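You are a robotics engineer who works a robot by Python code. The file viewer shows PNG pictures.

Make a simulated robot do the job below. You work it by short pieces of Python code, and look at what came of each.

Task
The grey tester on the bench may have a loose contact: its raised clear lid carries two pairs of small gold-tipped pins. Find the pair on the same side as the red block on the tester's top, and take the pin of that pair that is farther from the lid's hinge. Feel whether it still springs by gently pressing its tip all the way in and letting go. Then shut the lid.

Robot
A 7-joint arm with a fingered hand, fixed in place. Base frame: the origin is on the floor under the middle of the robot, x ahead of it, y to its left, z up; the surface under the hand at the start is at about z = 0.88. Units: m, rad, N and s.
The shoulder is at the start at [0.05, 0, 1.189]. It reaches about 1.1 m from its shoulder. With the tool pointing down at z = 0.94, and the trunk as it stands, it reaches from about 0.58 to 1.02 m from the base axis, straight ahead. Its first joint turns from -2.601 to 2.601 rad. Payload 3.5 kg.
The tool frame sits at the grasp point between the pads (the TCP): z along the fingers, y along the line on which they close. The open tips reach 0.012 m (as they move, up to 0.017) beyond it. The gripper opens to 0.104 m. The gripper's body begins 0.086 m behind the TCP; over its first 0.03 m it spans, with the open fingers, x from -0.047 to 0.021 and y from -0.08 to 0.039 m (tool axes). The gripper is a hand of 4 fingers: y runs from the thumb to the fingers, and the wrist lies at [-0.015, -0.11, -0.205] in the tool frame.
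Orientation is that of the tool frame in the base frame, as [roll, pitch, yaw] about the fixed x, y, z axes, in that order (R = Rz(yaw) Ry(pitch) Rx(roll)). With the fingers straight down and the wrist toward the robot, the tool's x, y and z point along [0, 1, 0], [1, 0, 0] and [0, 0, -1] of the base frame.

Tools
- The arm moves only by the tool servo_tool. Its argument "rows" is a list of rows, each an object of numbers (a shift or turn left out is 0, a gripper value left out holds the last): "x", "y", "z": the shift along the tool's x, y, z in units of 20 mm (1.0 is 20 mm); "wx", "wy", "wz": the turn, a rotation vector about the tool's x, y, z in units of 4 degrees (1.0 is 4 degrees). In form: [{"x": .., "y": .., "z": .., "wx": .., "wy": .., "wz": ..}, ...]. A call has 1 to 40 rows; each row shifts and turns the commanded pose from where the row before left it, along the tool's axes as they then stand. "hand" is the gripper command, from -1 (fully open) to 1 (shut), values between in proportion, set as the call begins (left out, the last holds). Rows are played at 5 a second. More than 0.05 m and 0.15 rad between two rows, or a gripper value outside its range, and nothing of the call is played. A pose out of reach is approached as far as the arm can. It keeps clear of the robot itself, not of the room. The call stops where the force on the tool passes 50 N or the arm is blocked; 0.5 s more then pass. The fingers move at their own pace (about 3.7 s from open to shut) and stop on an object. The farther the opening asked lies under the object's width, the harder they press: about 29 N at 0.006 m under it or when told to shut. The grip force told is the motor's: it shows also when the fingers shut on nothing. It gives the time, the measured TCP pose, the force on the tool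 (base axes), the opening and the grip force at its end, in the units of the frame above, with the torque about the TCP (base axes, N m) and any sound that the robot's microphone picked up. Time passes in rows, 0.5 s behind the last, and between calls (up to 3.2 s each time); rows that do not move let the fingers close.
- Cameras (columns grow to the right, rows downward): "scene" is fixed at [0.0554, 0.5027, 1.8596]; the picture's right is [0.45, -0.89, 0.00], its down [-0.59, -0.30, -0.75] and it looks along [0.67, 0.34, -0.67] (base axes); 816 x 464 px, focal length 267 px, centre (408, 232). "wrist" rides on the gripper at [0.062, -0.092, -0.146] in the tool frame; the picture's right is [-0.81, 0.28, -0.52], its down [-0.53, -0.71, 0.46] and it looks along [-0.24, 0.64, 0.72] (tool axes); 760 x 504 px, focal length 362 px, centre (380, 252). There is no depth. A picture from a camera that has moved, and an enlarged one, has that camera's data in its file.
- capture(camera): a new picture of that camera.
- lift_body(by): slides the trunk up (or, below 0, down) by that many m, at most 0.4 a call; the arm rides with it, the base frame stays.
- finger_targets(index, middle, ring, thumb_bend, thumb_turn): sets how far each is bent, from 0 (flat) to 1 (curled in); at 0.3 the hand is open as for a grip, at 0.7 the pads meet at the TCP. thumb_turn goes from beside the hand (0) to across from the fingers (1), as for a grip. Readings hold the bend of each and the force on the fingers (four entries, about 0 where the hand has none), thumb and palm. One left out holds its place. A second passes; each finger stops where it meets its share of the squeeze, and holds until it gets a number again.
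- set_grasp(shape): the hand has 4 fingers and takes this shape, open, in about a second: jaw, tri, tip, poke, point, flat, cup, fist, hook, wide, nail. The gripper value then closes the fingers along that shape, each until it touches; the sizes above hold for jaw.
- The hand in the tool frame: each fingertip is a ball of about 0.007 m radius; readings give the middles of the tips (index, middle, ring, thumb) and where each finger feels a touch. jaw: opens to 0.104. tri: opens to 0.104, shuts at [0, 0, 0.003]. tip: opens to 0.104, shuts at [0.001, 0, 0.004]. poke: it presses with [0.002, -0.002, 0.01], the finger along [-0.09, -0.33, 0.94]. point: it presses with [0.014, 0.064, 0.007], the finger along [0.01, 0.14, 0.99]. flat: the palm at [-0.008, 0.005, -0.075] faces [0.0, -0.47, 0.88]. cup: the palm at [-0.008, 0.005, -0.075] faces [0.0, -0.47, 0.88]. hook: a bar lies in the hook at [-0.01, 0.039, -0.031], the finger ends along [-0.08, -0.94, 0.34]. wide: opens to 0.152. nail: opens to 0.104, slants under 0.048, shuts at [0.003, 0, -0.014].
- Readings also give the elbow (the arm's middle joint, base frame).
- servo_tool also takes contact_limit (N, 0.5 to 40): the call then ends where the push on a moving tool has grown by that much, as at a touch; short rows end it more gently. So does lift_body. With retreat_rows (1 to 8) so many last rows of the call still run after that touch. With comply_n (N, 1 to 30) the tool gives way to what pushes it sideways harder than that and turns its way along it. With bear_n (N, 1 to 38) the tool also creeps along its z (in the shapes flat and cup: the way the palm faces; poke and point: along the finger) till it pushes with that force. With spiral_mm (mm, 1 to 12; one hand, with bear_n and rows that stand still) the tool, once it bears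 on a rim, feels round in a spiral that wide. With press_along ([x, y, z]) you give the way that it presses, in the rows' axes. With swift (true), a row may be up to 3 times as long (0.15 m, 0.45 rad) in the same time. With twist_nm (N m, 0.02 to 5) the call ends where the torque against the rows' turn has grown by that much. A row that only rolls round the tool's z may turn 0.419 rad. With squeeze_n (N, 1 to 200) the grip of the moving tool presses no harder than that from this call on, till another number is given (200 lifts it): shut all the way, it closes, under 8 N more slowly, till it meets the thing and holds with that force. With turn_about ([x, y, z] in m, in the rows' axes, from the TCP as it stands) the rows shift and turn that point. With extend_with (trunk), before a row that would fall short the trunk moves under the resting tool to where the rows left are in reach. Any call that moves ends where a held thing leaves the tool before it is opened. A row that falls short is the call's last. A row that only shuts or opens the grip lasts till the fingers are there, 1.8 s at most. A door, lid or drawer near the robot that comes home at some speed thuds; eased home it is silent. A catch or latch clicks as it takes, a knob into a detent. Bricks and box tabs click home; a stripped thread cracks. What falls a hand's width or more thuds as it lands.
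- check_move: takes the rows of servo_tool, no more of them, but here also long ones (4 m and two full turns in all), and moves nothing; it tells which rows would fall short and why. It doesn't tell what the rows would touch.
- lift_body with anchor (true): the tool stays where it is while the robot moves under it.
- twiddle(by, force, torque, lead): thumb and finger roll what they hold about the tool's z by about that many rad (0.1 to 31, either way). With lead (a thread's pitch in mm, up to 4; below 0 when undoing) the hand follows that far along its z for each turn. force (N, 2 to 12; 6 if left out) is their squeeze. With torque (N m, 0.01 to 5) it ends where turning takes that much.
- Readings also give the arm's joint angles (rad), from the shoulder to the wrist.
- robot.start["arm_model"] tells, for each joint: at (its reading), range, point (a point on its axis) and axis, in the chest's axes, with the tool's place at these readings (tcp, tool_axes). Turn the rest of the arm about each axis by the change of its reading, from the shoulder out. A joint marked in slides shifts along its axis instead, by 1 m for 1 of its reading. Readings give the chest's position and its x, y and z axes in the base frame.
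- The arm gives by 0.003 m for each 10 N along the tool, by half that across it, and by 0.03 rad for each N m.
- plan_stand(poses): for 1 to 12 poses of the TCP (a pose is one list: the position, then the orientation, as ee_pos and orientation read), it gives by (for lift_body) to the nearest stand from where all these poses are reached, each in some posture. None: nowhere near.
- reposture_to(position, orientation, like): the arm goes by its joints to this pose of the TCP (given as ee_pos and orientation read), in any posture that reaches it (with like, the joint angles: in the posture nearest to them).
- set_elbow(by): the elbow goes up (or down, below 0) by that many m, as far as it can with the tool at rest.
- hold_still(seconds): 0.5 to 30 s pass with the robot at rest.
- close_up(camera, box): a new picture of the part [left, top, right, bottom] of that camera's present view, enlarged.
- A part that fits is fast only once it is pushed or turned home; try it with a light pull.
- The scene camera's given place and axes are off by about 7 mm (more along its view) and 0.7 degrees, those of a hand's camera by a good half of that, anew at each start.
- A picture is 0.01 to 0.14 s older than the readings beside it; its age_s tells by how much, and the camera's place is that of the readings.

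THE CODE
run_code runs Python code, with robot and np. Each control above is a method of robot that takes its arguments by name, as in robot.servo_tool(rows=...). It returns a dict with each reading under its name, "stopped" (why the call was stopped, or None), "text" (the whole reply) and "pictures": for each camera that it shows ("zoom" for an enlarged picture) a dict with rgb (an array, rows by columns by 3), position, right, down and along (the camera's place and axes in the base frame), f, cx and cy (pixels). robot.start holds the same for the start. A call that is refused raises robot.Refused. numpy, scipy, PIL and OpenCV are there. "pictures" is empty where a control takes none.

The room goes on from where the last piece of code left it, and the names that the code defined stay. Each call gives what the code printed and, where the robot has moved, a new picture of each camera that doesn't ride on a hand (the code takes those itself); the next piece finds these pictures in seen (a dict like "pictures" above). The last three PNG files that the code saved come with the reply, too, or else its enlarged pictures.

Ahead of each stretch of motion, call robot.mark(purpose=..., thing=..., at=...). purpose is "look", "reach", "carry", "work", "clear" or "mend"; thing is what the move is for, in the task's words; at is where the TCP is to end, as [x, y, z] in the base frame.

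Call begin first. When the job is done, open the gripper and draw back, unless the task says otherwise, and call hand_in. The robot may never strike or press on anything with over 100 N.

Request:
begin()

```text
The code runs in /workdir/runs/start0.
time: 0.0
ee_pos: [0.7886, -0.0371, 1.2532]
orientation: [3.141, -0.001, 1.572]
ft_force: [1.4, 0.0, 0.3]
moment: [0.01, 0.04, -0.01]
width: 0.1036
finger_force: 0.1
shape: jaw
bend: [0.3, 0.3, 0.3, 0.3, 0.97]
finger forces: [0.0, 0.0, 0.1, 0.1, 0.0, 0.1]
fingertips: [[0.006, 0.0575, 0.0028], [-0.0115, 0.0582, 0.0041], [-0.0282, 0.0587, 0.0002], [0.0006, -0.0589, 0.0015]]
joint angles: [0.084, 1.974, 0.143, 0.143, 0.052, -1.33, -0.079]
elbow: [0.5879, -0.0463, 1.418]
trunk travel left (down, up): [-0.674, 0.036]
chest position: [-0.0009, 0.0006, 1.1894]
chest axes: [[1.0, 0.0, 0.0002], [0.0, 1.0, -0.0003], [-0.0002, 0.0003, 1.0]]
at 0 s; pictures: scene
```

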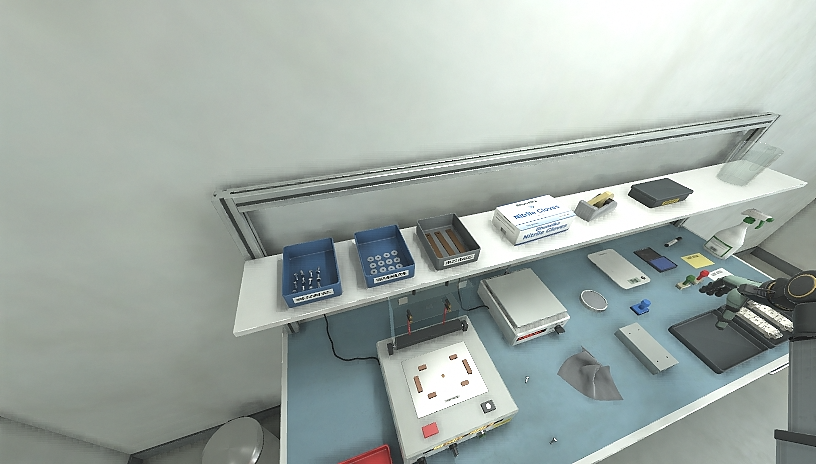

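```python
from PIL import Image
print(robot.start.keys())
print(robot.start['arm_model'])
def save(p,n): Image.fromarray(p['rgb']).save(n)
r=robot.close_up(camera='scene',box=[360,270,540,464]); print(r['text']); z1=r['pictures']['zoom']; save(z1,'z1.png'); print({k:v for k,v in z1.items() if k!='rgb'}, z1['rgb'].shape)
r=robot.close_up(camera='scene',box=[375,275,485,365]); z2=r['pictures']['zoom']; save(z2,'z2.png'); print({k:v for k,v in z2.items() if k!='rgb'}, z2['rgb'].shape)
r=robot.capture(camera='wrist'); w0=r['pictures']['wrist']; save(w0,'w0.png'); print({k:v for k,v in w0.items() if k!='rgb'})
```

```text
dict_keys(['stopped', 'text', 'time', 'ee_pos', 'orientation', 'ft_force', 'moment', 'width', 'finger_force', 'shape', 'bend', 'finger forces', 'fingertips', 'joint angles', 'elbow', 'trunk travel left (down, up)', 'chest position', 'chest axes', 'pictures', 'arm_model'])
{'at': [0.08325, 1.97397, 0.14294, 0.14294, 0.05166, -1.33029, -0.07889], 'range': [[-2.56563, 2.56563], [0.66323, 2.40855], [0.0, 0.24435], [0.0, 0.24435], [-2.86234, 2.86234], [-2.00713, 2.00713], [-3.00197, 3.00197]], 'point': [[0.0502, -0.0004, -0.1294], [0.0502, -0.0004, 0.0006], [0.438, -0.0328, 0.1665], [0.5873, -0.0453, 0.2304], [0.5873, -0.0453, 0.2304], [0.679, -0.0529, 0.2696], [0.7181, -0.0529, 0.2177]], 'axis': [[-0.0002, 0.0003, -1.0], [-0.0831, -0.9965, -0.0003], [0.9167, -0.0766, 0.3922], [0.9167, -0.0766, 0.3922], [0.9167, -0.0766, 0.3922], [-0.0629, -0.9969, -0.0477], [0.6016, 0.0003, -0.7988]], 'slides': [False, False, True, True, False, False, False], 'tcp': [0.7894, -0.0379, 0.0644], 'tool_axes': [[0.0, 1.0, 0.0004], [1.0, 0.0, -0.0002], [-0.0002, 0.0004, -1.0]]}
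2.39 times; it has an f, cx and cy of its own
{'position': array([0.0554, 0.5027, 1.8596]), 'right': array([ 0.4516, -0.8922,  0.    ]), 'down': array([-0.5944, -0.3008, -0.7458]), 'along': array([ 0.6654,  0.3368, -0.6662]), 'f': 638.2, 'cx': 307.5, 'cy': -90.9, 'age_s': 0.108} (464, 816, 3)
{'position': array([0.0554, 0.5027, 1.8596]), 'right': array([ 0.4516, -0.8922,  0.    ]), 'down': array([-0.5944, -0.3008, -0.7458]), 'along': array([ 0.6654,  0.3368, -0.6662]), 'f': 1375.7, 'cx': 294.6, 'cy': -221.7, 'age_s': 0.108} (464, 816, 3)
{'position': array([0.6951, 0.025 , 1.3997]), 'right': array([ 0.2744, -0.8105,  0.5175]), 'down': array([-0.7135, -0.5324, -0.4555]), 'along': array([ 0.6447, -0.2442, -0.7244]), 'f': 361.7, 'cx': 380.0, 'cy': 252.0, 'age_s': 0.043}
at 0 s; pictures: z1.png, z2.png, w0.png
```

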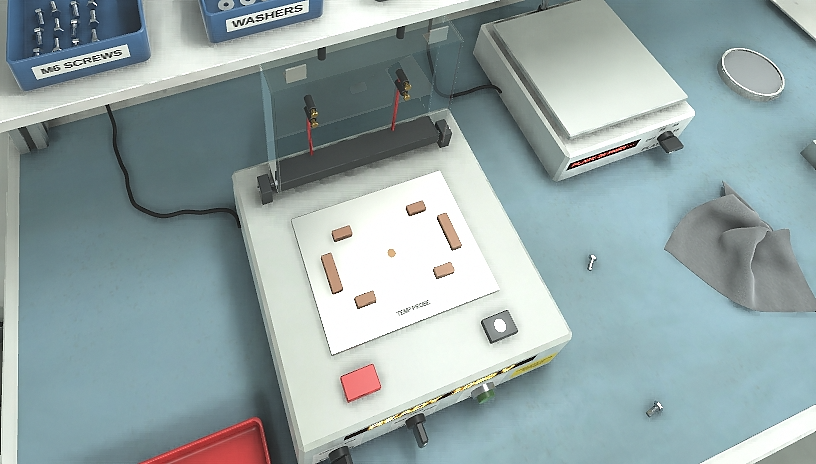

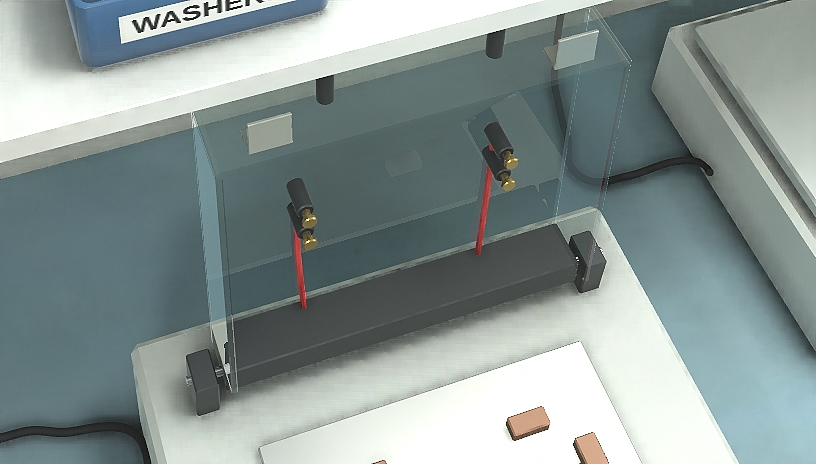

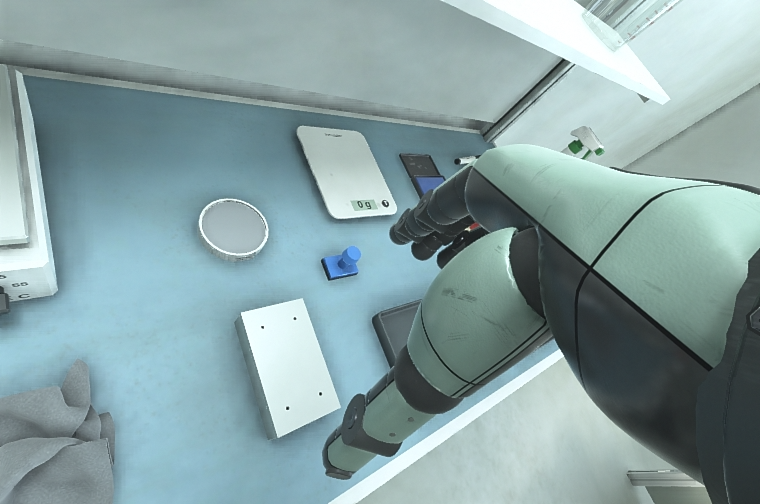

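```python
np.set_printoptions(precision=4,suppress=True)
def ray(p,u,v):
    d=np.array(p['along'])+np.array(p['right'])*(u-p['cx'])/p['f']+np.array(p['down'])*(v-p['cy'])/p['f']
    return np.array(p['position']),d/np.linalg.norm(d)
def onz(p,u,v,z):
    o,d=ray(p,u,v); return o+d*(z-o[2])/d[2]
def proj(p,X):
    d=np.array(X)-p['position']; a=d@p['along']
    return np.array([p['cx']+p['f']*(d@p['right'])/a,p['cy']+p['f']*(d@p['down'])/a])
s0=robot.start['pictures']['scene']
for n,(u,v) in dict(bench_front1=(600,448),bench_front2=(785,355),bench_left=(288,335),bench_left2=(288,460)).items(): print(n,onz(s0,u,v,0.88))
for n,(u,v) in dict(BL=(233,173),BR=(452,109),FR=(571,335),FL=(300,448),red=(360,381),plateBL=(292,219),plateBR=(440,171),plateFR=(499,290),plateFL=(332,353)).items(): print(n,onz(z1,u,v,0.95),onz(z1,u,v,0.98))
for n,b in dict(a=[395,300,430,340],b=[370,390,540,464],c=[340,220,520,340]).items():
    r=robot.close_up(camera='scene',box=b); globals()['z'+n]=r['pictures']['zoom']; save(r['pictures']['zoom'],'z'+n+'.png')
```

```text
bench_front1 [0.4481 0.0794 0.88  ]
bench_front2 [ 1.0539 -0.5279  0.88  ]
bench_left [0.2944 1.1413 0.88  ]
bench_left2 [0.0211 0.8642 0.88  ]
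BL [0.3978 0.7982 0.95  ] [0.3865 0.7884 0.98  ]
BR [0.6432 0.5437 0.95  ] [0.6238 0.5424 0.98  ]
FR [0.4111 0.3211 0.95  ] [0.3994 0.3271 0.98  ]
FL [0.1664 0.5682 0.95  ] [0.1628 0.566  0.98  ]
red [0.2519 0.5333 0.95  ] [0.2454 0.5323 0.98  ]
plateBL [0.379  0.6906 0.95  ] [0.3683 0.6844 0.98  ]
plateBR [0.5374 0.529  0.95  ] [0.5215 0.5281 0.98  ]
plateFR [0.4206 0.4123 0.95  ] [0.4085 0.4153 0.98  ]
plateFL [0.2621 0.5743 0.95  ] [0.2553 0.572  0.98  ]
at 0 s; pictures: za.png, zb.png, zc.png
```

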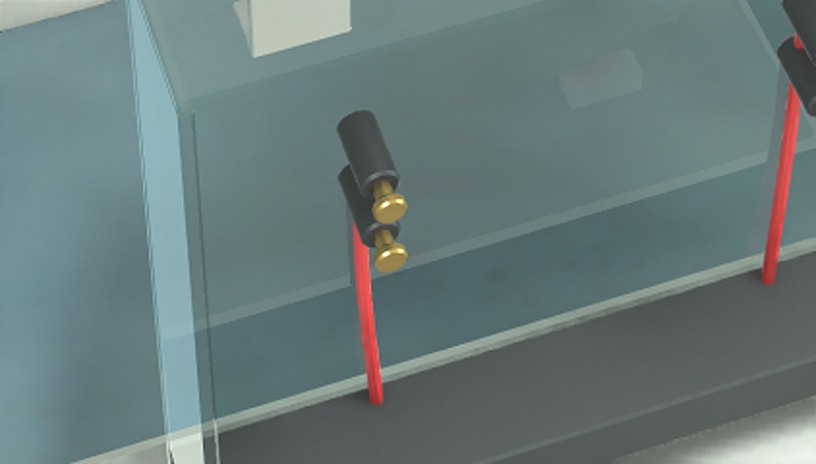

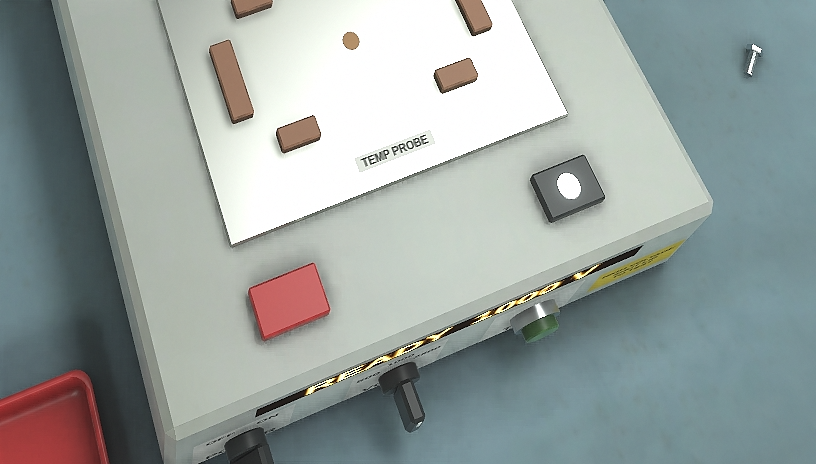

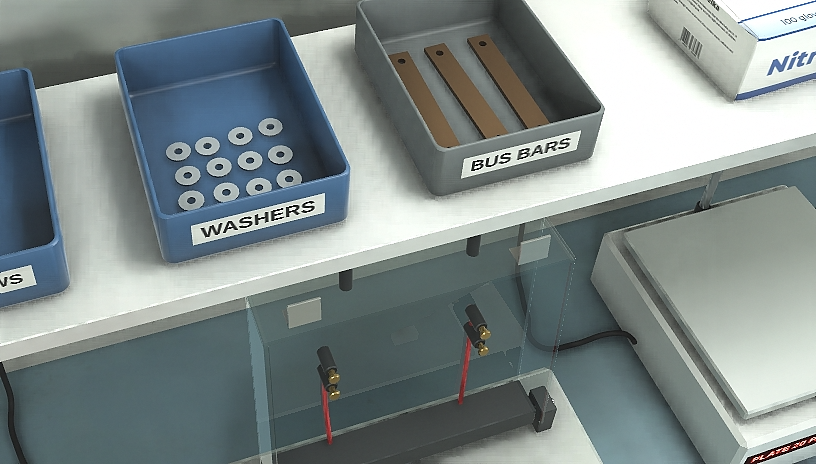

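```python
def zoom(cam,box,name):
    r=robot.close_up(camera=cam,box=box); p=r['pictures']['zoom']; save(p,name+'.png'); return p
zs1=zoom('scene',[700,130,816,210],'zs1')
zw1=zoom('wrist',[560,20,710,120],'zw1')
zs2=zoom('scene',[560,240,720,380],'zs2')
```

```text
at 0 s; pictures: zs1.png, zw1.png, zs2.png
```

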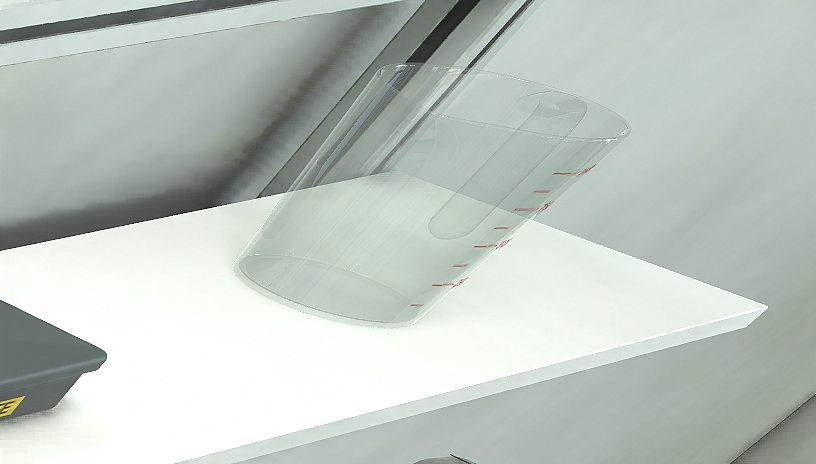

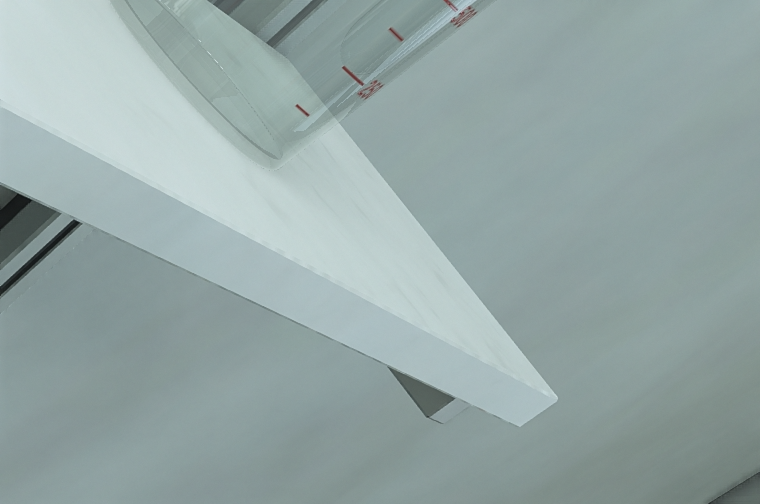

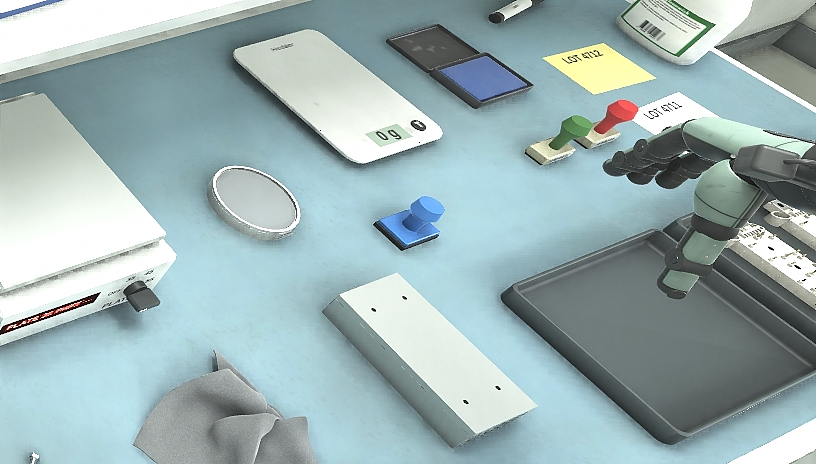

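```python
def tri(obs):
    A=np.zeros((3,3));b=np.zeros(3);rs=[]
    for p,u,v in obs:
        o,d=ray(p,u,v);M=np.eye(3)-np.outer(d,d);A+=M;b+=M@o;rs.append((M,o))
    X=np.linalg.solve(A,b); return X,[round(float(np.linalg.norm(M@(X-o))),4) for M,o in rs]
nb=np.array([np.cos(np.radians(44.7)),np.sin(np.radians(44.7)),0]); rb=np.array([nb[1],-nb[0],0]); up=np.array([0,0,1.])
B=np.array([rb,nb,up])
X,e=tri([(zs1,768,306),(zw1,557,398)]);print('shelf corner',X,B@X,e)
for a,b in [((374,310),(262,327)),((405,297),(294,319)),((465,402),(287,408)),((498,388),(320,394)),((419,126),(386,203)),((254,200),(233,226)),((217,350),(80,360))]:
    X,e=tri([(zs2,*a),(w0,*b)]);print(X,B@X,e)
for z in (1.28,1.3,1.32):
    print(z,[B@onz(zc,u,v,z) for u,v in [(0,346),(816,127)]],B@onz(zs1,768,306,z),B@onz(s0,234,333,z))
for n,(u,v) in dict(pinU=(310,220),pinL=(310,243),pinbaseU=(295,183),pinRU=(512,162),hingeL=(188,381),hingeR=(603,251),lidTLrim=(192,113),lidTLback=(221,177),lidTRrim=(590,6),lidTRback=(632,62),lidBLrim=(232,392),postL=(325,102),postR=(494,55)).items():
    o,d=ray(z2,u,v); print(n,[B@onz(z2,u,v,z) for z in (0.98,1.0,1.1,1.2)])
```

```text
shelf corner [ 1.5519 -0.4685  1.3145] [1.4246 0.7736 1.3145] [0.0019, 0.0019]
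[ 0.9029 -0.028   0.8798] [0.655  0.6221 0.8798] [0.0083, 0.0083]
[ 0.9397 -0.064   0.8776] [0.7065 0.6229 0.8776] [0.0076, 0.0076]
[ 0.8264 -0.1116  0.871 ] [0.6606 0.5089 0.871 ] [0.0041, 0.0041]
[ 0.8655 -0.1506  0.8651] [0.7158 0.5093 0.8651] [0.0039, 0.0039]
[ 1.2654 -0.1215  0.8791] [0.9764 0.814  0.8791] [0.0156, 0.0156]
[1.0219 0.0907 0.8743] [0.6543 0.7902 0.8743] [0.0126, 0.0126]
[0.7736 0.1303 0.8699] [0.4515 0.6415 0.8699] [0.0073, 0.0073]
1.28 [array([-0.4028,  0.8012,  1.28  ]), array([0.2157, 0.8041, 1.28  ])] [1.5371 0.7961 1.28  ] [-0.6052  0.8022  1.28  ]
1.3 [array([-0.3998,  0.7871,  1.3   ]), array([0.1973, 0.7899, 1.3   ])] [1.4731 0.7822 1.3   ] [-0.5953  0.7881  1.3   ]
1.32 [array([-0.3969,  0.773 ,  1.32  ]), array([0.1789, 0.7757, 1.32  ])] [1.4091 0.7683 1.32  ] [-0.5854  0.774   1.32  ]
pinU [array([-0.1496,  0.8814,  0.98  ]), array([-0.1535,  0.8703,  1.    ]), array([-0.1727,  0.8147,  1.1   ]), array([-0.1918,  0.7592,  1.2   ])]
pinL [array([-0.1552,  0.8646,  0.98  ]), array([-0.1589,  0.8538,  1.    ]), array([-0.1775,  0.8002,  1.1   ]), array([-0.196 ,  0.7466,  1.2   ])]
pinbaseU [array([-0.1507,  0.9127,  0.98  ]), array([-0.1545,  0.9009,  1.    ]), array([-0.1735,  0.8418,  1.1   ]), array([-0.1926,  0.7827,  1.2   ])]
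pinRU [array([0.0057, 0.8805, 0.98  ]), array([-0.0017,  0.8694,  1.    ]), array([-0.0385,  0.814 ,  1.1   ]), array([-0.0753,  0.7586,  1.2   ])]
hingeL [array([-0.2604,  0.7968,  0.98  ]), array([-0.2617,  0.7876,  1.    ]), array([-0.2683,  0.7417,  1.1   ]), array([-0.2749,  0.6958,  1.2   ])]
hingeR [array([0.0362, 0.7966, 0.98  ]), array([0.0281, 0.7874, 1.    ]), array([-0.0122,  0.7415,  1.1   ]), array([-0.0525,  0.6956,  1.2   ])]
lidTLrim [array([-0.2063,  0.9932,  0.98  ]), array([-0.2089,  0.9796,  1.    ]), array([-0.2216,  0.9114,  1.1   ]), array([-0.2343,  0.8431,  1.2   ])]
lidTLback [array([-0.2002,  0.9338,  0.98  ]), array([-0.2029,  0.9215,  1.    ]), array([-0.2163,  0.86  ,  1.1   ]), array([-0.2298,  0.7985,  1.2   ])]
lidTRrim [array([0.1263, 0.9935, 0.98  ]), array([0.1162, 0.9798, 1.    ]), array([0.0657, 0.9116, 1.1   ]), array([0.0151, 0.8433, 1.2   ])]
lidTRback [array([0.1321, 0.9335, 0.98  ]), array([0.1219, 0.9212, 1.    ]), array([0.0707, 0.8598, 1.1   ]), array([0.0195, 0.7983, 1.2   ])]
lidBLrim [array([-0.2354,  0.7813,  0.98  ]), array([-0.2373,  0.7724,  1.    ]), array([-0.2467,  0.7283,  1.1   ]), array([-0.2562,  0.6841,  1.2   ])]
postL [array([-0.1077,  0.9718,  0.98  ]), array([-0.1125,  0.9587,  1.    ]), array([-0.1364,  0.8929,  1.1   ]), array([-0.1604,  0.827 ,  1.2   ])]
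postR [array([0.0324, 0.9727, 0.98  ]), array([0.0245, 0.9595, 1.    ]), array([-0.0154,  0.8936,  1.1   ]), array([-0.0553,  0.8277,  1.2   ])]
at 0 s; pictures: none, as the robot has not moved
```

```python
from scipy.spatial.transform import Rotation as Ro, Slerp
from scipy.optimize import least_squares
am=robot.start['arm_model']; q0=np.array(am['at']); AP=np.array(am['point']); AX=np.array(am['axis']); RG=np.array(am['range'])
def fk(q,chest=np.array([-0.0009,0.0006,1.1894])):
    R=np.eye(3);t=np.zeros(3)
    for i in range(7):
        d=q[i]-q0[i];a=AX[i]/np.linalg.norm(AX[i])
        if am['slides'][i]: Ri=np.eye(3);ti=a*d
        else: Ri=Ro.from_rotvec(a*d).as_matrix();ti=AP[i]-Ri@AP[i]
        t=R@ti+t;R=R@Ri
    return R@np.array(am['tcp'])+t+chest,R@np.array(am['tool_axes']).T
def ik(p,R,qs,cz=1.1894):
    ch=np.array([-0.0009,0.0006,cz])
    ex=lambda v:np.array([v[0],v[1],v[2],v[2],v[3],v[4],v[5]])
    def f(v):
        pp,RR=fk(ex(v),ch);return np.r_[pp-p,0.3*Ro.from_matrix(RR@R.T).as_rotvec()]
    s=least_squares(f,np.array(qs)[[0,1,2,4,5,6]]);return ex(s.x)
def W(r,n,z): return B.T@np.array([r,n,z])
def Rtool(pitch,yaw=0,roll=0):
    R0=np.array([-rb,up,nb]).T
    return Ro.from_rotvec(up*np.radians(yaw)).as_matrix()@Ro.from_rotvec(rb*np.radians(pitch)).as_matrix()@R0@Ro.from_rotvec([0,0,np.radians(roll)]).as_matrix()
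def pose(r): return np.array(r['ee_pos']),Ro.from_euler('xyz',r['orientation']).as_matrix()
def rows_of(p,R,path):
    rows=[]
    for p2,R2 in path:
        d=R.T@(p2-p)/0.02; w=np.degrees(Ro.from_matrix(R.T@R2).as_rotvec())/4
        rows.append(dict(zip(['x','y','z','wx','wy','wz'],map(float,np.r_[d,w])))); p,R=p2,R2
    return rows
def ease(N): 
    t=np.arange(1,N+1)/N; return t*t*(3-2*t)
def line(p,R,p2,R2,N,e=True):
    s=ease(N) if e else np.arange(1,N+1)/N
    sl=Slerp([0,1],Ro.from_matrix([R,R2])); return [(p+(p2-p)*k,sl(min(k,1)).as_matrix()) for k in s]
wr=np.array([-0.015,-0.11,-0.205])
def show(path,q,cz=1.1894,step=2):
    for i,(p,R) in enumerate(path):
        q=ik(p,R,q,cz)
        if i%step==0 or i==len(path)-1: print(i,'tcp',B@p,'wrist',B@(p+R@wr),'q',q.round(2))
    return q
last=robot.start
p,R=pose(last)
path=line(p,R,W(-0.07,0.68,1.15),Rtool(-25),30)
q=show(path,q0)
path2=line(*path[-1],W(-0.176,0.75,1.13),Rtool(-12),10)
q=show(path2,q)
path3=line(*path2[-1],W(-0.11,0.81,1.25),Rtool(10),10)
q=show(path3,q)
print(robot.check_move(rows=rows_of(p,R,path+path2))['text'])
zr=zoom('scene',[680,230,816,464],'zr')
```

```text
0 tcp [0.5789 0.5349 1.2529] wrist [0.5123 0.445  1.4574] q [ 0.08  1.97  0.14  0.14  0.05 -1.33 -0.08]
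2 tcp [0.5628 0.5385 1.2503] wrist [0.4956 0.4421 1.4516] q [ 0.07  1.97  0.13  0.13  0.07 -1.3  -0.08]
4 tcp [0.5328 0.5452 1.2456] wrist [0.4648 0.4368 1.4404] q [ 0.04  1.97  0.12  0.12  0.09 -1.25 -0.08]
6 tcp [0.4913 0.5545 1.239 ] wrist [0.423  0.4301 1.4239] q [-0.    1.97  0.1   0.1   0.12 -1.18 -0.07]
8 tcp [0.4404 0.5659 1.2309] wrist [0.3733 0.4228 1.4023] q [-0.06  1.96  0.08  0.08  0.14 -1.09 -0.07]
10 tcp [0.3827 0.5788 1.2218] wrist [0.3185 0.4162 1.376 ] q [-0.14  1.94  0.05  0.05  0.16 -0.97 -0.06]
12 tcp [0.3203 0.5928 1.2119] wrist [0.2614 0.4112 1.3458] q [-0.24  1.91  0.03  0.03  0.16 -0.82 -0.04]
14 tcp [0.2555 0.6072 1.2016] wrist [0.2044 0.4088 1.3128] q [-0.35  1.86  0.01  0.01  0.12 -0.65 -0.  ]
16 tcp [0.1908 0.6217 1.1913] wrist [0.1494 0.4095 1.2786] q [-0.48  1.79  0.    0.    0.04 -0.46  0.08]
18 tcp [0.1284 0.6356 1.1814] wrist [0.0983 0.4133 1.2448] q [-0.61  1.71 -0.01 -0.01 -0.18 -0.28  0.28]
20 tcp [0.0706 0.6486 1.1723] wrist [0.0523 0.4198 1.2132] q [-0.73  1.63 -0.01 -0.01 -0.9  -0.14  0.97]
22 tcp [0.0198 0.6599 1.1642] wrist [0.0128 0.4279 1.1854] q [-0.84  1.56 -0.   -0.   -1.99 -0.17  2.04]
24 tcp [-0.0218  0.6692  1.1576] wrist [-0.0188  0.4362  1.1628] q [-0.91  1.5   0.    0.   -2.38 -0.27  2.4 ]
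26 tcp [-0.0518  0.6759  1.1529] wrist [-0.0414  0.4431  1.1467] q [-0.96  1.47  0.01  0.01 -2.51 -0.35  2.52]
28 tcp [-0.0679  0.6795  1.1503] wrist [-0.0534  0.4472  1.1381] q [-0.99  1.45  0.01  0.01 -2.57 -0.39  2.56]
29 tcp [-0.07  0.68  1.15] wrist [-0.055   0.4477  1.1369] q [-0.99  1.44  0.01  0.01 -2.57 -0.4   2.56]
0 tcp [-0.073   0.682   1.1494] wrist [-0.058   0.4498  1.1349] q [-1.    1.44  0.01  0.01 -2.58 -0.41  2.57]
2 tcp [-0.0929  0.6951  1.1457] wrist [-0.0779  0.4638  1.1213] q [-1.04  1.42  0.02  0.02 -2.59 -0.49  2.57]
4 tcp [-0.123  0.715  1.14 ] wrist [-0.108   0.4857  1.1007] q [-1.09  1.38  0.04  0.04 -2.6  -0.59  2.58]
6 tcp [-0.1531  0.7349  1.1343] wrist [-0.1381  0.5086  1.0804] q [-1.13  1.36  0.06  0.06 -2.62 -0.69  2.59]
8 tcp [-0.173   0.748   1.1306] wrist [-0.158   0.5242  1.067 ] q [-1.16  1.34  0.07  0.07 -2.63 -0.76  2.59]
9 tcp [-0.176  0.75   1.13 ] wrist [-0.161   0.5266  1.065 ] q [-1.16  1.34  0.07  0.07 -2.64 -0.76  2.59]
0 tcp [-0.1742  0.7517  1.1334] wrist [-0.1592  0.529   1.066 ] q [-1.15  1.34  0.07  0.07 -2.65 -0.77  2.6 ]
2 tcp [-0.1617  0.763   1.1559] wrist [-0.1467  0.5457  1.0727] q [-1.12  1.36  0.08  0.08 -2.73 -0.8   2.67]
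4 tcp [-0.143  0.78   1.19 ] wrist [-0.128   0.5731  1.0836] q [-1.07  1.38  0.09  0.09 -2.83 -0.86  2.76]
6 tcp [-0.1243  0.797   1.2241] wrist [-0.1093  0.603   1.0958] q [-1.03  1.41  0.1   0.1  -2.91 -0.93  2.83]
8 tcp [-0.1118  0.8083  1.2466] wrist [-0.0968  0.624   1.1047] q [-1.    1.43  0.1   0.1  -2.96 -0.97  2.88]
9 tcp [-0.11  0.81  1.25] wrist [-0.095   0.6272  1.1061] q [-1.    1.43  0.11  0.11 -2.96 -0.98  2.88]
would fall short: row 17, 18, 19, 20, 21, 22, 23 (row 17: joint 3, 4 at its end (1 is at the shoulder); short by 0.015 m and 0.035 rad; another posture of the arm reaches the last pose; with extend_with the robot looks for a place from which the rows are in reach)
fingertips at the last pose, as now bent (base frame): [[0.417, 0.668, 1.186], [0.43, 0.656, 1.186], [0.439, 0.642, 1.187], [0.403, 0.646, 1.071]]
at 0 s; pictures: scene, zr.png
```

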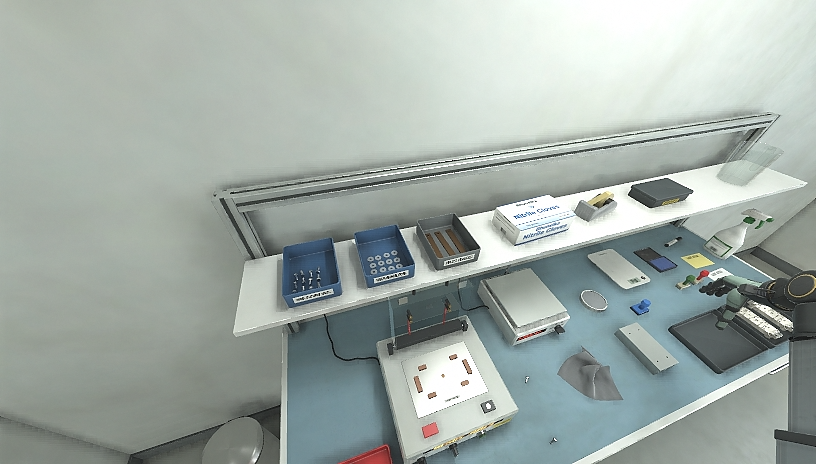

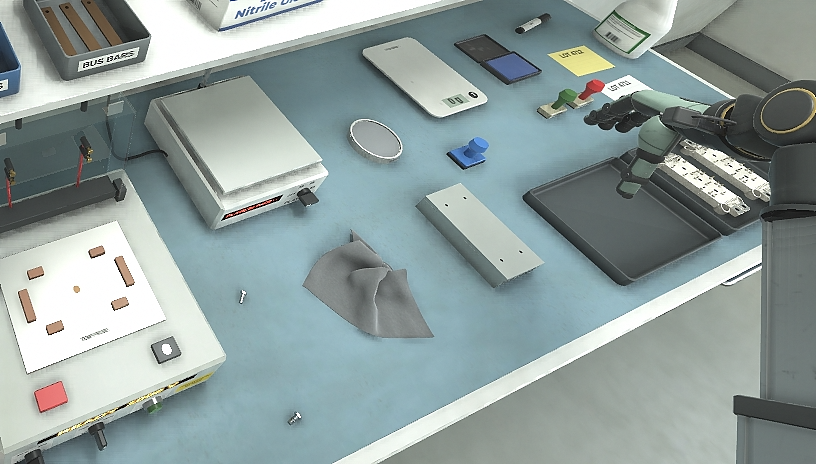

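```python
def bez(p,R,c,p2,R2,N):
    sl=Slerp([0,1],Ro.from_matrix([R,R2]))
    return [((1-k)**2*p+2*k*(1-k)*c+k*k*p2,sl(min(k,1)).as_matrix()) for k in ease(N)]
pA=W(-0.06,0.69,1.15);RA=Rtool(-35)
pathA=bez(p,R,W(0.27,0.665,1.2),pA,RA,26)
q=show(pathA,q0)
print(robot.check_move(rows=rows_of(p,R,pathA))['text'])
print(max(np.linalg.norm([r['x'],r['y'],r['z']])*0.02 for r in rows_of(p,R,pathA)))
```

```text
0 tcp [0.5784 0.5356 1.2527] wrist [0.5118 0.4455 1.4572] q [ 0.08  1.97  0.14  0.14  0.05 -1.32 -0.08]
2 tcp [0.5581 0.5439 1.2493] wrist [0.4912 0.4463 1.4502] q [ 0.06  1.97  0.13  0.13  0.07 -1.29 -0.08]
4 tcp [0.5207 0.5587 1.2429] wrist [0.4539 0.4475 1.4366] q [ 0.01  1.97  0.12  0.12  0.09 -1.24 -0.07]
6 tcp [0.4695 0.5777 1.2343] wrist [0.4039 0.4486 1.4171] q [-0.05  1.96  0.1   0.1   0.11 -1.15 -0.06]
8 tcp [0.4076 0.5986 1.224 ] wrist [0.3454 0.4494 1.392 ] q [-0.14  1.94  0.08  0.08  0.12 -1.04 -0.05]
10 tcp [0.3384 0.6194 1.2127] wrist [0.2822 0.4498 1.3624] q [-0.24  1.91  0.06  0.06  0.12 -0.9  -0.03]
12 tcp [0.2653 0.6386 1.2008] wrist [0.2178 0.4502 1.3297] q [-0.36  1.87  0.04  0.04  0.1  -0.74  0.  ]
14 tcp [0.1916 0.655  1.189 ] wrist [0.1553 0.451  1.2957] q [-0.5   1.81  0.02  0.02  0.03 -0.57  0.07]
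16 tcp [0.1211 0.6681 1.1779] wrist [0.0972 0.4522 1.2625] q [-0.63  1.74  0.01  0.01 -0.11 -0.4   0.19]
18 tcp [0.0572 0.6777 1.1679] wrist [0.046  0.4539 1.2323] q [-0.75  1.67  0.01  0.01 -0.4  -0.25  0.46]
20 tcp [0.0037 0.6842 1.1597] wrist [0.0041 0.4559 1.2071] q [-0.85  1.61  0.01  0.01 -0.98 -0.17  1.02]
22 tcp [-0.0357  0.688   1.1537] wrist [-0.0264  0.4577  1.1887] q [-0.92  1.57  0.01  0.01 -1.6  -0.17  1.61]
24 tcp [-0.0571  0.6898  1.1504] wrist [-0.0428  0.4588  1.1788] q [-0.96  1.54  0.02  0.02 -1.87 -0.19  1.87]
25 tcp [-0.06  0.69  1.15] wrist [-0.045   0.459   1.1775] q [-0.97  1.54  0.02  0.02 -1.9  -0.2   1.9 ]
every row is in reach
fingertips at the last pose, as now bent (base frame): [[0.47, 0.557, 1.195], [0.483, 0.546, 1.196], [0.493, 0.532, 1.198], [0.426, 0.505, 1.1]]
0.03846944429615066
at 0 s; pictures: scene
```

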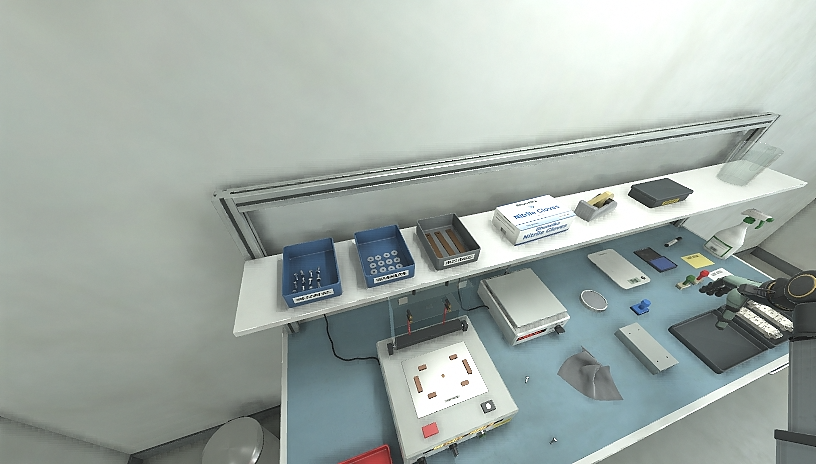

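```python
robot.mark(purpose='reach',thing='upper pin of the pair on the red block side',at=pA.tolist())
r=robot.set_grasp(shape='poke')
last=robot.servo_tool(rows=rows_of(p,R,pathA)); print(last['text'])
wA=robot.capture(camera='wrist')['pictures']['wrist']; save(wA,'wA.png'); rA=last
```

```text
time: 8.0
ee_pos: [0.4482, 0.528, 1.1488]
orientation: [2.186, 0.002, 2.346]
ft_force: [-0.9, -0.2, 0.9]
moment: [-0.03, -0.03, 0.01]
width: 0.0
finger_force: 0.2
shape: poke
bend: [0.71, 0.93, 0.95, 1.0, 1.0]
finger forces: [0.1, 0.0, 0.0, 0.0, 0.0, 0.1]
fingertips: [[0.002, -0.0004, 0.0031], [-0.0086, -0.0036, -0.0474], [-0.0251, -0.0071, -0.0559], [0.0056, -0.0033, -0.0413]]
joint angles: [-0.963, 1.548, 0.016, 0.016, -1.845, -0.195, 1.845]
elbow: [0.238, 0.2717, 1.1803]
joints allow a turn about the tool's z of: [2.618, 0.0]
trunk travel left (down, up): [-0.674, 0.036]
chest position: [-0.0008, 0.0008, 1.1894]
chest axes: [[1.0, 0.0, 0.0007], [0.0, 1.0, -0.0009], [-0.0007, 0.0009, 1.0]]
at 8 s; pictures: scene, wA.png
```

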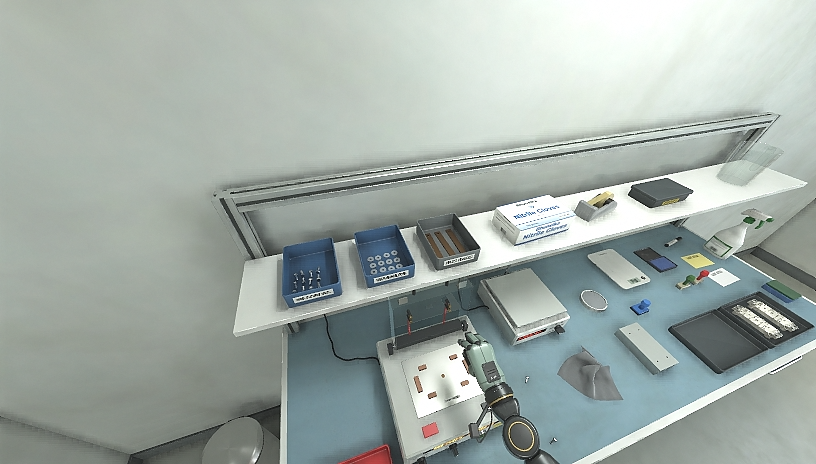

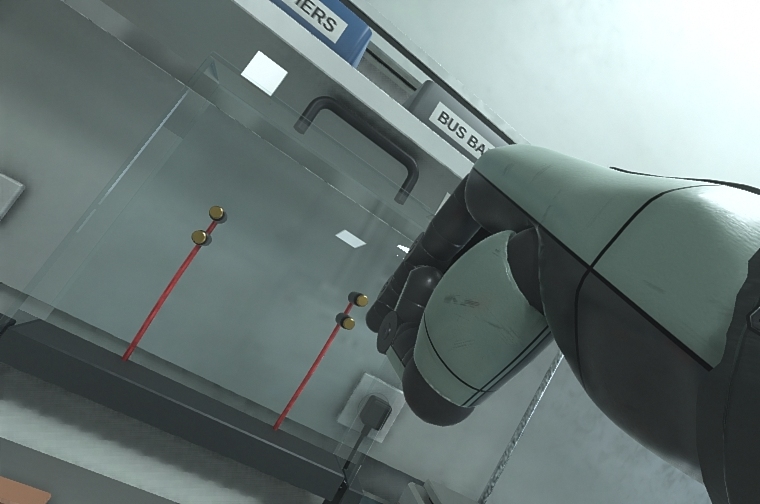

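```python
a1=zoom('wrist',[160,190,400,350],'a1')
a2=zoom('wrist',[170,30,450,220],'a2')
a3=zoom('wrist',[0,270,380,504],'a3')
```

```text
at 8 s; pictures: a1.png, a2.png, a3.png
```

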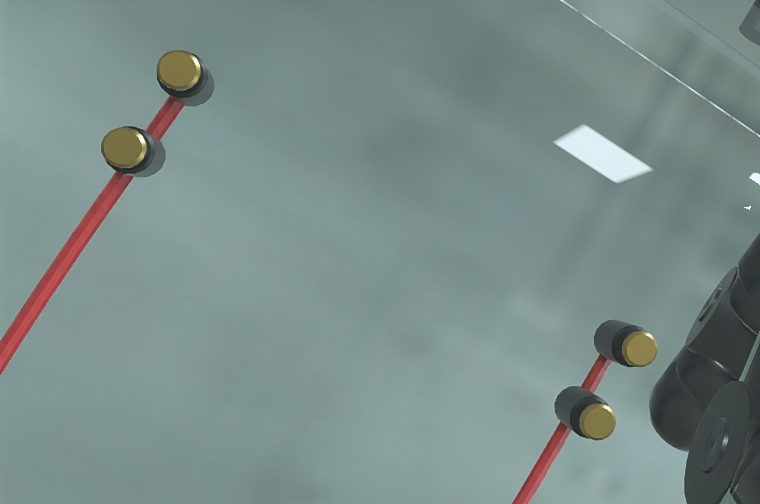

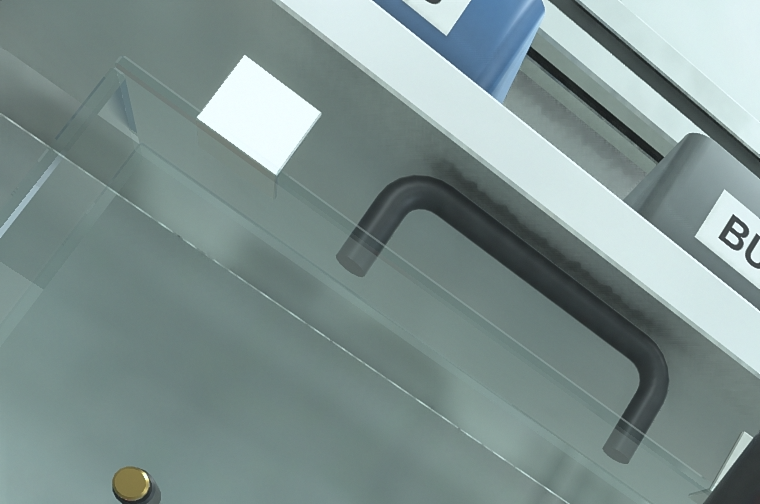

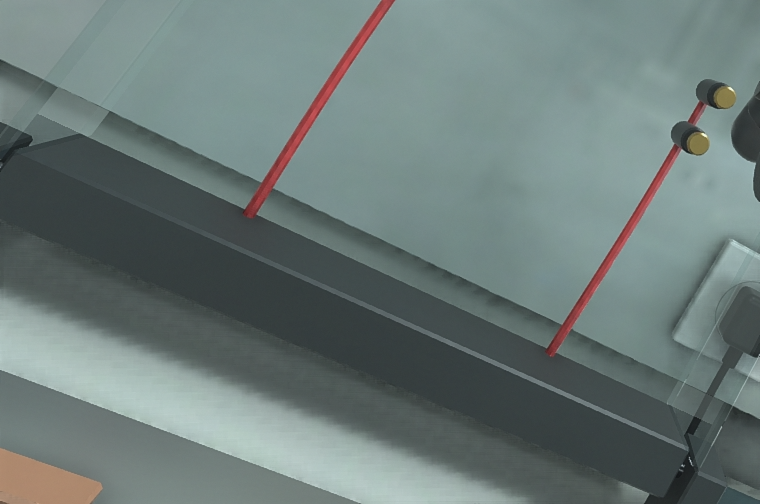

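```python
b1=zoom('scene',[425,300,505,355],'b1')
b2=zoom('scene',[375,305,445,360],'b2')
a4=zoom('wrist',[330,280,440,360],'a4')
p,R=pose(last); tip=p+R@np.array(last['fingertips'][0]); print(proj(b1,tip),proj(a4,tip),b1['f'],a4['f'])
```

```text
[386.4348 300.0311] [287.8111 278.3752] 2251.2 2278.5
at 8 s; pictures: b1.png, b2.png, a4.png
```

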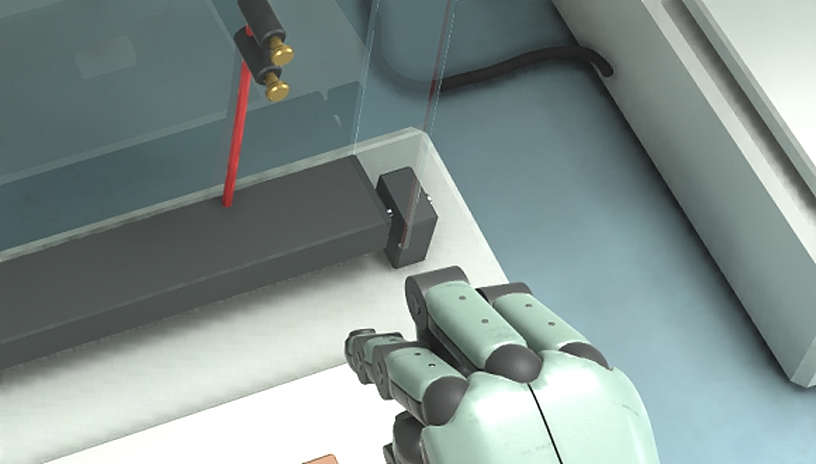

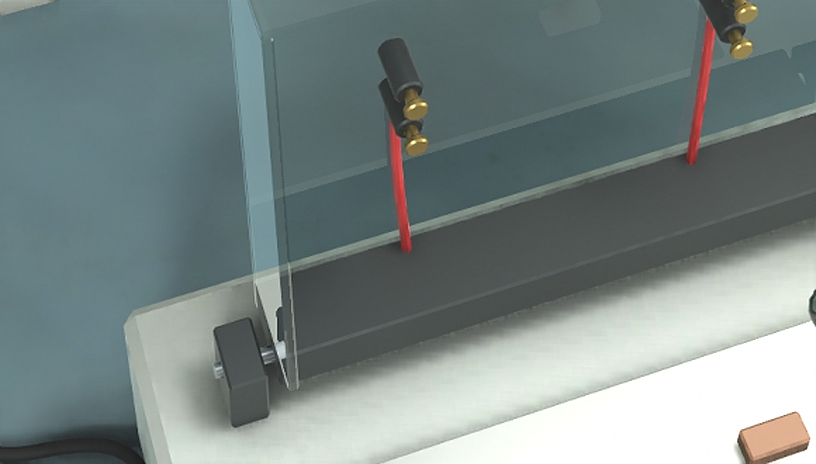

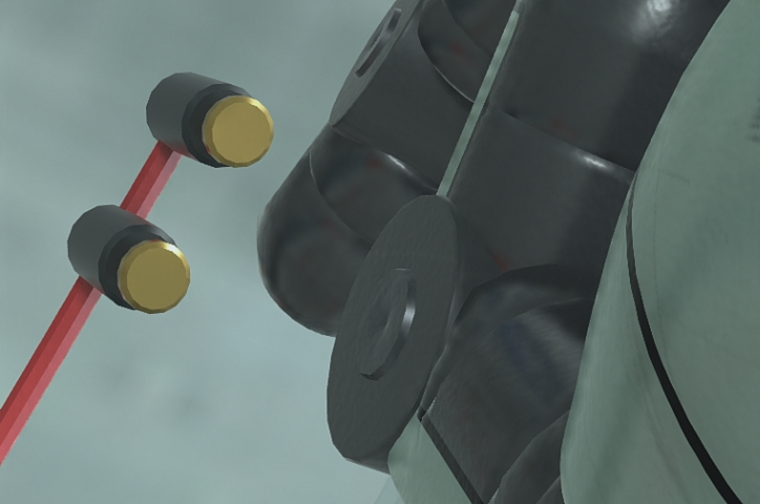

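```python
import cv2
from scipy import ndimage as ndi
for pp in (wA,a1,a2,a3,a4): pp['cam']='w'
for pp in (w0,zw1): pp['cam']='w'
for pp in (s0,z1,z2,za,zb,zc,zs1,zs2,b1,b2,zr): pp['cam']='s'
OBS={
'pinLU':[(a1,179,70),(za,390,209)],
'pinLL':[(a1,123.5,148),(za,391,259)],
'pinRU':[(a4,238,131),(b1,282,55)],
'pinRL':[(a4,154,277),(b1,277,92)],
'wireL':[(a3,249,216),(za,377,403)],
'wireR':[(a3,551,354),(b1,228,206)],
'postL':[(a2,351,264),(z2,325,99)],
'postR':[(a2,617,453),(z2,494,53)],
'tabTL':[(a2,245,55),(z2,248,125)],
'tabTR':[(a2,322,113),(z2,292,113)],
'tabBL':[(a2,197,118),(z2,251,154)],
'tabBR':[(a2,276,175),(z2,293,142)],
'rimTL':[(a2,120,57),(z2,218,174)],
'shelfc':[(zs1,768,306),(zw1,557,398)],
'h1':[(zs2,374,310),(w0,262,327)],'h2':[(zs2,405,297),(w0,294,319)],'h3':[(zs2,465,402),(w0,287,408)],'h4':[(zs2,498,388),(w0,320,394)],
'sb':[(zs2,419,126),(w0,386,203)],'dish':[(zs2,254,200),(w0,233,226)],
}
KN=[(tip,a4,345,250,1.0),(tip,b1,366,357,1.5)]
def corr(pp,x):
    c=x[:6] if pp['cam']=='w' else x[6:12]
    M=np.array([pp['right'],pp['down'],pp['along']]).T
    M2=M@Ro.from_rotvec(c[3:]).as_matrix()
    return dict(position=np.array(pp['position'])+M@c[:3],right=M2[:,0],down=M2[:,1],along=M2[:,2],f=pp['f'],cx=pp['cx'],cy=pp['cy'])
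def ba(verbose=True):
    global CX,PT
    names=list(OBS); x0=np.r_[np.zeros(12),np.concatenate([tri(OBS[n])[0] for n in names])]
    sig=np.array([.003,.003,.004,.006,.006,.006,.005,.005,.009,.01,.01,.01])
    def f(x):
        res=list(x[:12]/sig)
        for i,n in enumerate(names):
            for pp,u,v in OBS[n]:
                s=pp['f']/(361.7 if pp['cam']=='w' else 267)*(0.7 if pp['cam']=='w' else 0.3)
                res+=list((proj(corr(pp,x),x[12+3*i:15+3*i])-[u,v])/s)
        for X,pp,u,v,s in KN:
            res+=list((proj(corr(pp,x),X)-[u,v])/(s*pp['f']/(361.7 if pp['cam']=='w' else 267)))
        return np.array(res)
    s=least_squares(f,x0,loss='soft_l1',x_scale=0.01); CX=s.x[:12]; PT={n:s.x[12+3*i:15+3*i] for i,n in enumerate(names)}
    cov=np.linalg.inv(s.jac.T@s.jac); sd=np.sqrt(np.diag(cov))
    print('cam',CX,'maxres',np.abs(s.fun).max(),'rms',np.sqrt((s.fun**2).mean()))
    if verbose:
        for i,n in enumerate(names): print(n,B@PT[n],sd[12+3*i:15+3*i])
    return s
s=ba()
C=lambda pp:corr(pp,CX)
def onplane(pp,u,v,X,n):
    o,d=ray(C(pp),u,v); return o+d*((X-o)@n)/(d@n)
print(s.fun.round(1))
```

```text
cam [-0.0043  0.0021  0.0017 -0.0026 -0.0001  0.0062  0.0018 -0.0009  0.002
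  0.0138  0.0047 -0.0071] maxres 1.4290459120503842 rms 0.35895357977118153
pinLU [-0.1704  0.7998  1.147 ] [0.0032 0.0027 0.0009]
pinLL [-0.1705  0.7979  1.126 ] [0.0032 0.0029 0.0009]
pinRU [-0.0432  0.8011  1.1466] [0.0034 0.0019 0.001 ]
pinRL [-0.0433  0.7991  1.1257] [0.0035 0.002  0.001 ]
wireL [-0.1678  0.8127  1.0237] [0.0034 0.0037 0.0018]
wireR [-0.0461  0.8131  1.0239] [0.0039 0.0027 0.0021]
postL [-0.1571  0.8174  1.2358] [0.0032 0.0022 0.0014]
postR [-0.0568  0.8183  1.2358] [0.0034 0.0017 0.0013]
tabTL [-0.2066  0.7971  1.2606] [0.0031 0.0023 0.0017]
tabTR [-0.1828  0.7974  1.2606] [0.0031 0.0022 0.0016]
tabBL [-0.2064  0.7945  1.238 ] [0.0031 0.0024 0.0015]
tabBR [-0.183  0.795  1.238] [0.0031 0.0023 0.0014]
rimTL [-0.2266  0.7883  1.2374] [0.0031 0.0026 0.0016]
shelfc [1.5955 0.8168 1.2915] [0.0187 0.01   0.0072]
h1 [0.6347 0.6191 0.9254] [0.0035 0.0024 0.0053]
h2 [0.6789 0.6186 0.9286] [0.0039 0.0027 0.006 ]
h3 [0.6358 0.513  0.923 ] [0.0031 0.0025 0.0057]
h4 [0.6817 0.5128 0.9246] [0.0034 0.003  0.0064]
sb [0.9639 0.8115 0.9021] [0.0098 0.0056 0.0088]
dish [0.6448 0.7849 0.904 ] [0.0044 0.0025 0.0048]
[-1.4  0.7  0.4 -0.4 -0.   1.   0.4 -0.2  0.2  1.4  0.5 -0.7 -0.1 -0.
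  0.1 -0.1 -0.  -0.   0.  -0.   0.1  0.  -0.2  0.  -0.1 -0.   0.1 -0.
 -0.1 -0.   0.3 -0.2 -0.1 -0.   0.3 -0.1 -0.3 -0.1  0.4 -0.2 -0.  -0.
  0.  -0.  -0.1 -0.   0.2 -0.1 -0.1 -0.   0.1 -0.   0.2  0.  -0.3  0.2
  0.   0.  -0.1  0.   0.5  0.1 -1.   0.6 -0.  -0.   0.1  0.1 -0.1 -0.3
  0.1  0.3  0.2  0.6 -0.2 -0.7 -0.1 -0.1  0.1  0.1 -0.  -0.   0.   0.
 -0.   0.4  0.1 -0.4 -0.  -0.5 -0.   0.4 -0.1  0.1  0.1 -1.1]
at 8 s; pictures: none, as the robot has not moved
```

```python
yl=0.55
rl=Ro.from_rotvec(up*np.radians(yl)).apply(rb); nl=np.cross(up,rl)
th=np.radians(5.5); ul=up*np.cos(th)+nl*np.sin(th); dl=nl*np.cos(th)-up*np.sin(th)
P=PT['pinLU']
for n,(u,v) in dict(head=(390,209),headL=(372,211),headR=(408,204),sleeve=(381,184),base=(355,124)).items():
    X=onplane(za,u,v,P,rl) if n in('head','sleeve','base') else onplane(za,u,v,P,dl); print(n,B@X,(X-P)@dl,(X-P)@ul,(X-P)@rl)
hb=(PT['postL']+PT['postR'])/2
for n,(u,v) in dict(barL=(440,198),barM=(535,268),barR=(630,342),barTop=(544,255),barBot=(525,281)).items(): print(n,B@onplane(a2,u,v,hb,dl))
# shelf edge: intersect planes of sight
def lineX(pa,a,b,pb,c,d):
    o1,d1=ray(C(pa),*a);_,d2=ray(C(pa),*b);n1=np.cross(d1,d2)
    return [B@onplane(pb,*k,o1,n1) for k in (c,d)]
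print('shelf top edge',lineX(zc,(0,346),(816,127),a2,(328,0),(760,338)))
print('shelf low edge',lineX(zc,(0,362),(816,140),a2,(273,0),(760,377)))
mid=(PT['pinLU']+PT['pinRU'])/2
for z in (0.98,0.99,1.0,1.01,1.02):
    L=onplane(b2,216,371,np.array([0,0,z]),up);Rr=onplane(b1,431,198,np.array([0,0,z]),up);print('hinge',z,B@L,B@Rr,((L+Rr)/2-mid)@rl)
print('rim bottom L',B@onplane(b2,290,388,PT['rimTL'],rl), 'pin at wall',B@onplane(b2,277,351,PT['rimTL'],rl),'top back',B@onplane(z2,192,113,PT['rimTL'],rl))
print('hinge R',B@tri([(C(a3),686,464),(C(b1),390,212)])[0],tri([(C(a3),686,464),(C(b1),390,212)])[1])
print('block',B@tri([(C(a3),101,484),(C(z2),544,406)])[0],tri([(C(a3),101,484),(C(z2),544,406)])[1])
print('plate edge',lineX(z2,(260,446),(582,342),a3,(0,371),(335,504)))
for n,(u,v) in dict(BL=(233,173),BR=(452,109),FR=(571,335),FL=(300,448),red=(360,381),blk=(499,325),plateBL=(292,219),plateFL=(332,353),centre=(391,253)).items(): print(n,B@onplane(z1,u,v,np.array([0,0,0.98]),up))
```

```text
head [-0.1704  0.8001  1.1462] 0.00045791039259265816 -0.000733165925411624 1.0571303569698251e-18
headL [-0.1754  0.7998  1.1483] 2.5333165735824462e-17 0.0012600946079784356 -0.004976693270358622
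headR [-0.1657  0.7998  1.1468] 4.5988879183705755e-17 -0.00020208909665513463 0.004725392659505313
sleeve [-0.1705  0.8073  1.1467] 0.007590475697849091 0.00045868015071973795 8.6272328653406e-18
base [-0.1707  0.8285  1.1427] 0.02907686306952331 -0.0014995309998700394 -7.561719276970035e-18
barL [-0.1464  0.8207  1.2701]
barM [-0.1107  0.8211  1.2704]
barR [-0.072   0.8214  1.2697]
barTop [-0.1105  0.8216  1.2759]
barBot [-0.1112  0.8206  1.2648]
shelf top edge [array([-0.1998,  0.8053,  1.2911]), array([-0.0388,  0.8073,  1.2918])]
shelf low edge [array([-0.21  ,  0.8017,  1.2797]), array([-0.0329,  0.8041,  1.2799])]
hinge 0.98 [-0.2479  0.8095  0.98  ] [0.0522 0.8124 0.98  ] 0.009022890363890269
hinge 0.99 [-0.2486  0.8047  0.99  ] [0.048  0.8076 0.99  ] 0.006495292356502311
hinge 1.0 [-0.2494  0.8     1.    ] [0.0438 0.8029 1.    ] 0.003967694349114354
hinge 1.01 [-0.2502  0.7953  1.01  ] [0.0396 0.7981 1.01  ] 0.001440096341726396
hinge 1.02 [-0.251   0.7906  1.02  ] [0.0354 0.7934 1.02  ] -0.0010875016656615617
rim bottom L [-0.2265  0.7744  1.0234] pin at wall [-0.2266  0.7924  1.0172] top back [-0.2271  0.8389  1.2233]
hinge R [0.0189 0.7945 1.016 ] [0.0007, 0.0007]
block [-0.1049  0.665   1.0733] [0.0431, 0.0431]
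plate edge [array([-0.1883,  0.7523,  0.9893]), array([-0.0945,  0.7536,  0.9864])]
BL [-0.2758  0.8423  0.98  ]
BR [0.0695 0.8404 0.98  ]
FR [0.0635 0.5259 0.98  ]
FL [-0.2749  0.5247  0.98  ]
red [-0.1925  0.5602  0.98  ]
blk [-0.013   0.5612  0.98  ]
plateBL [-0.2143  0.7557  0.98  ]
plateFL [-0.2139  0.5952  0.98  ]
centre [-0.1043  0.6756  0.98  ]
at 8 s; pictures: none, as the robot has not moved
```

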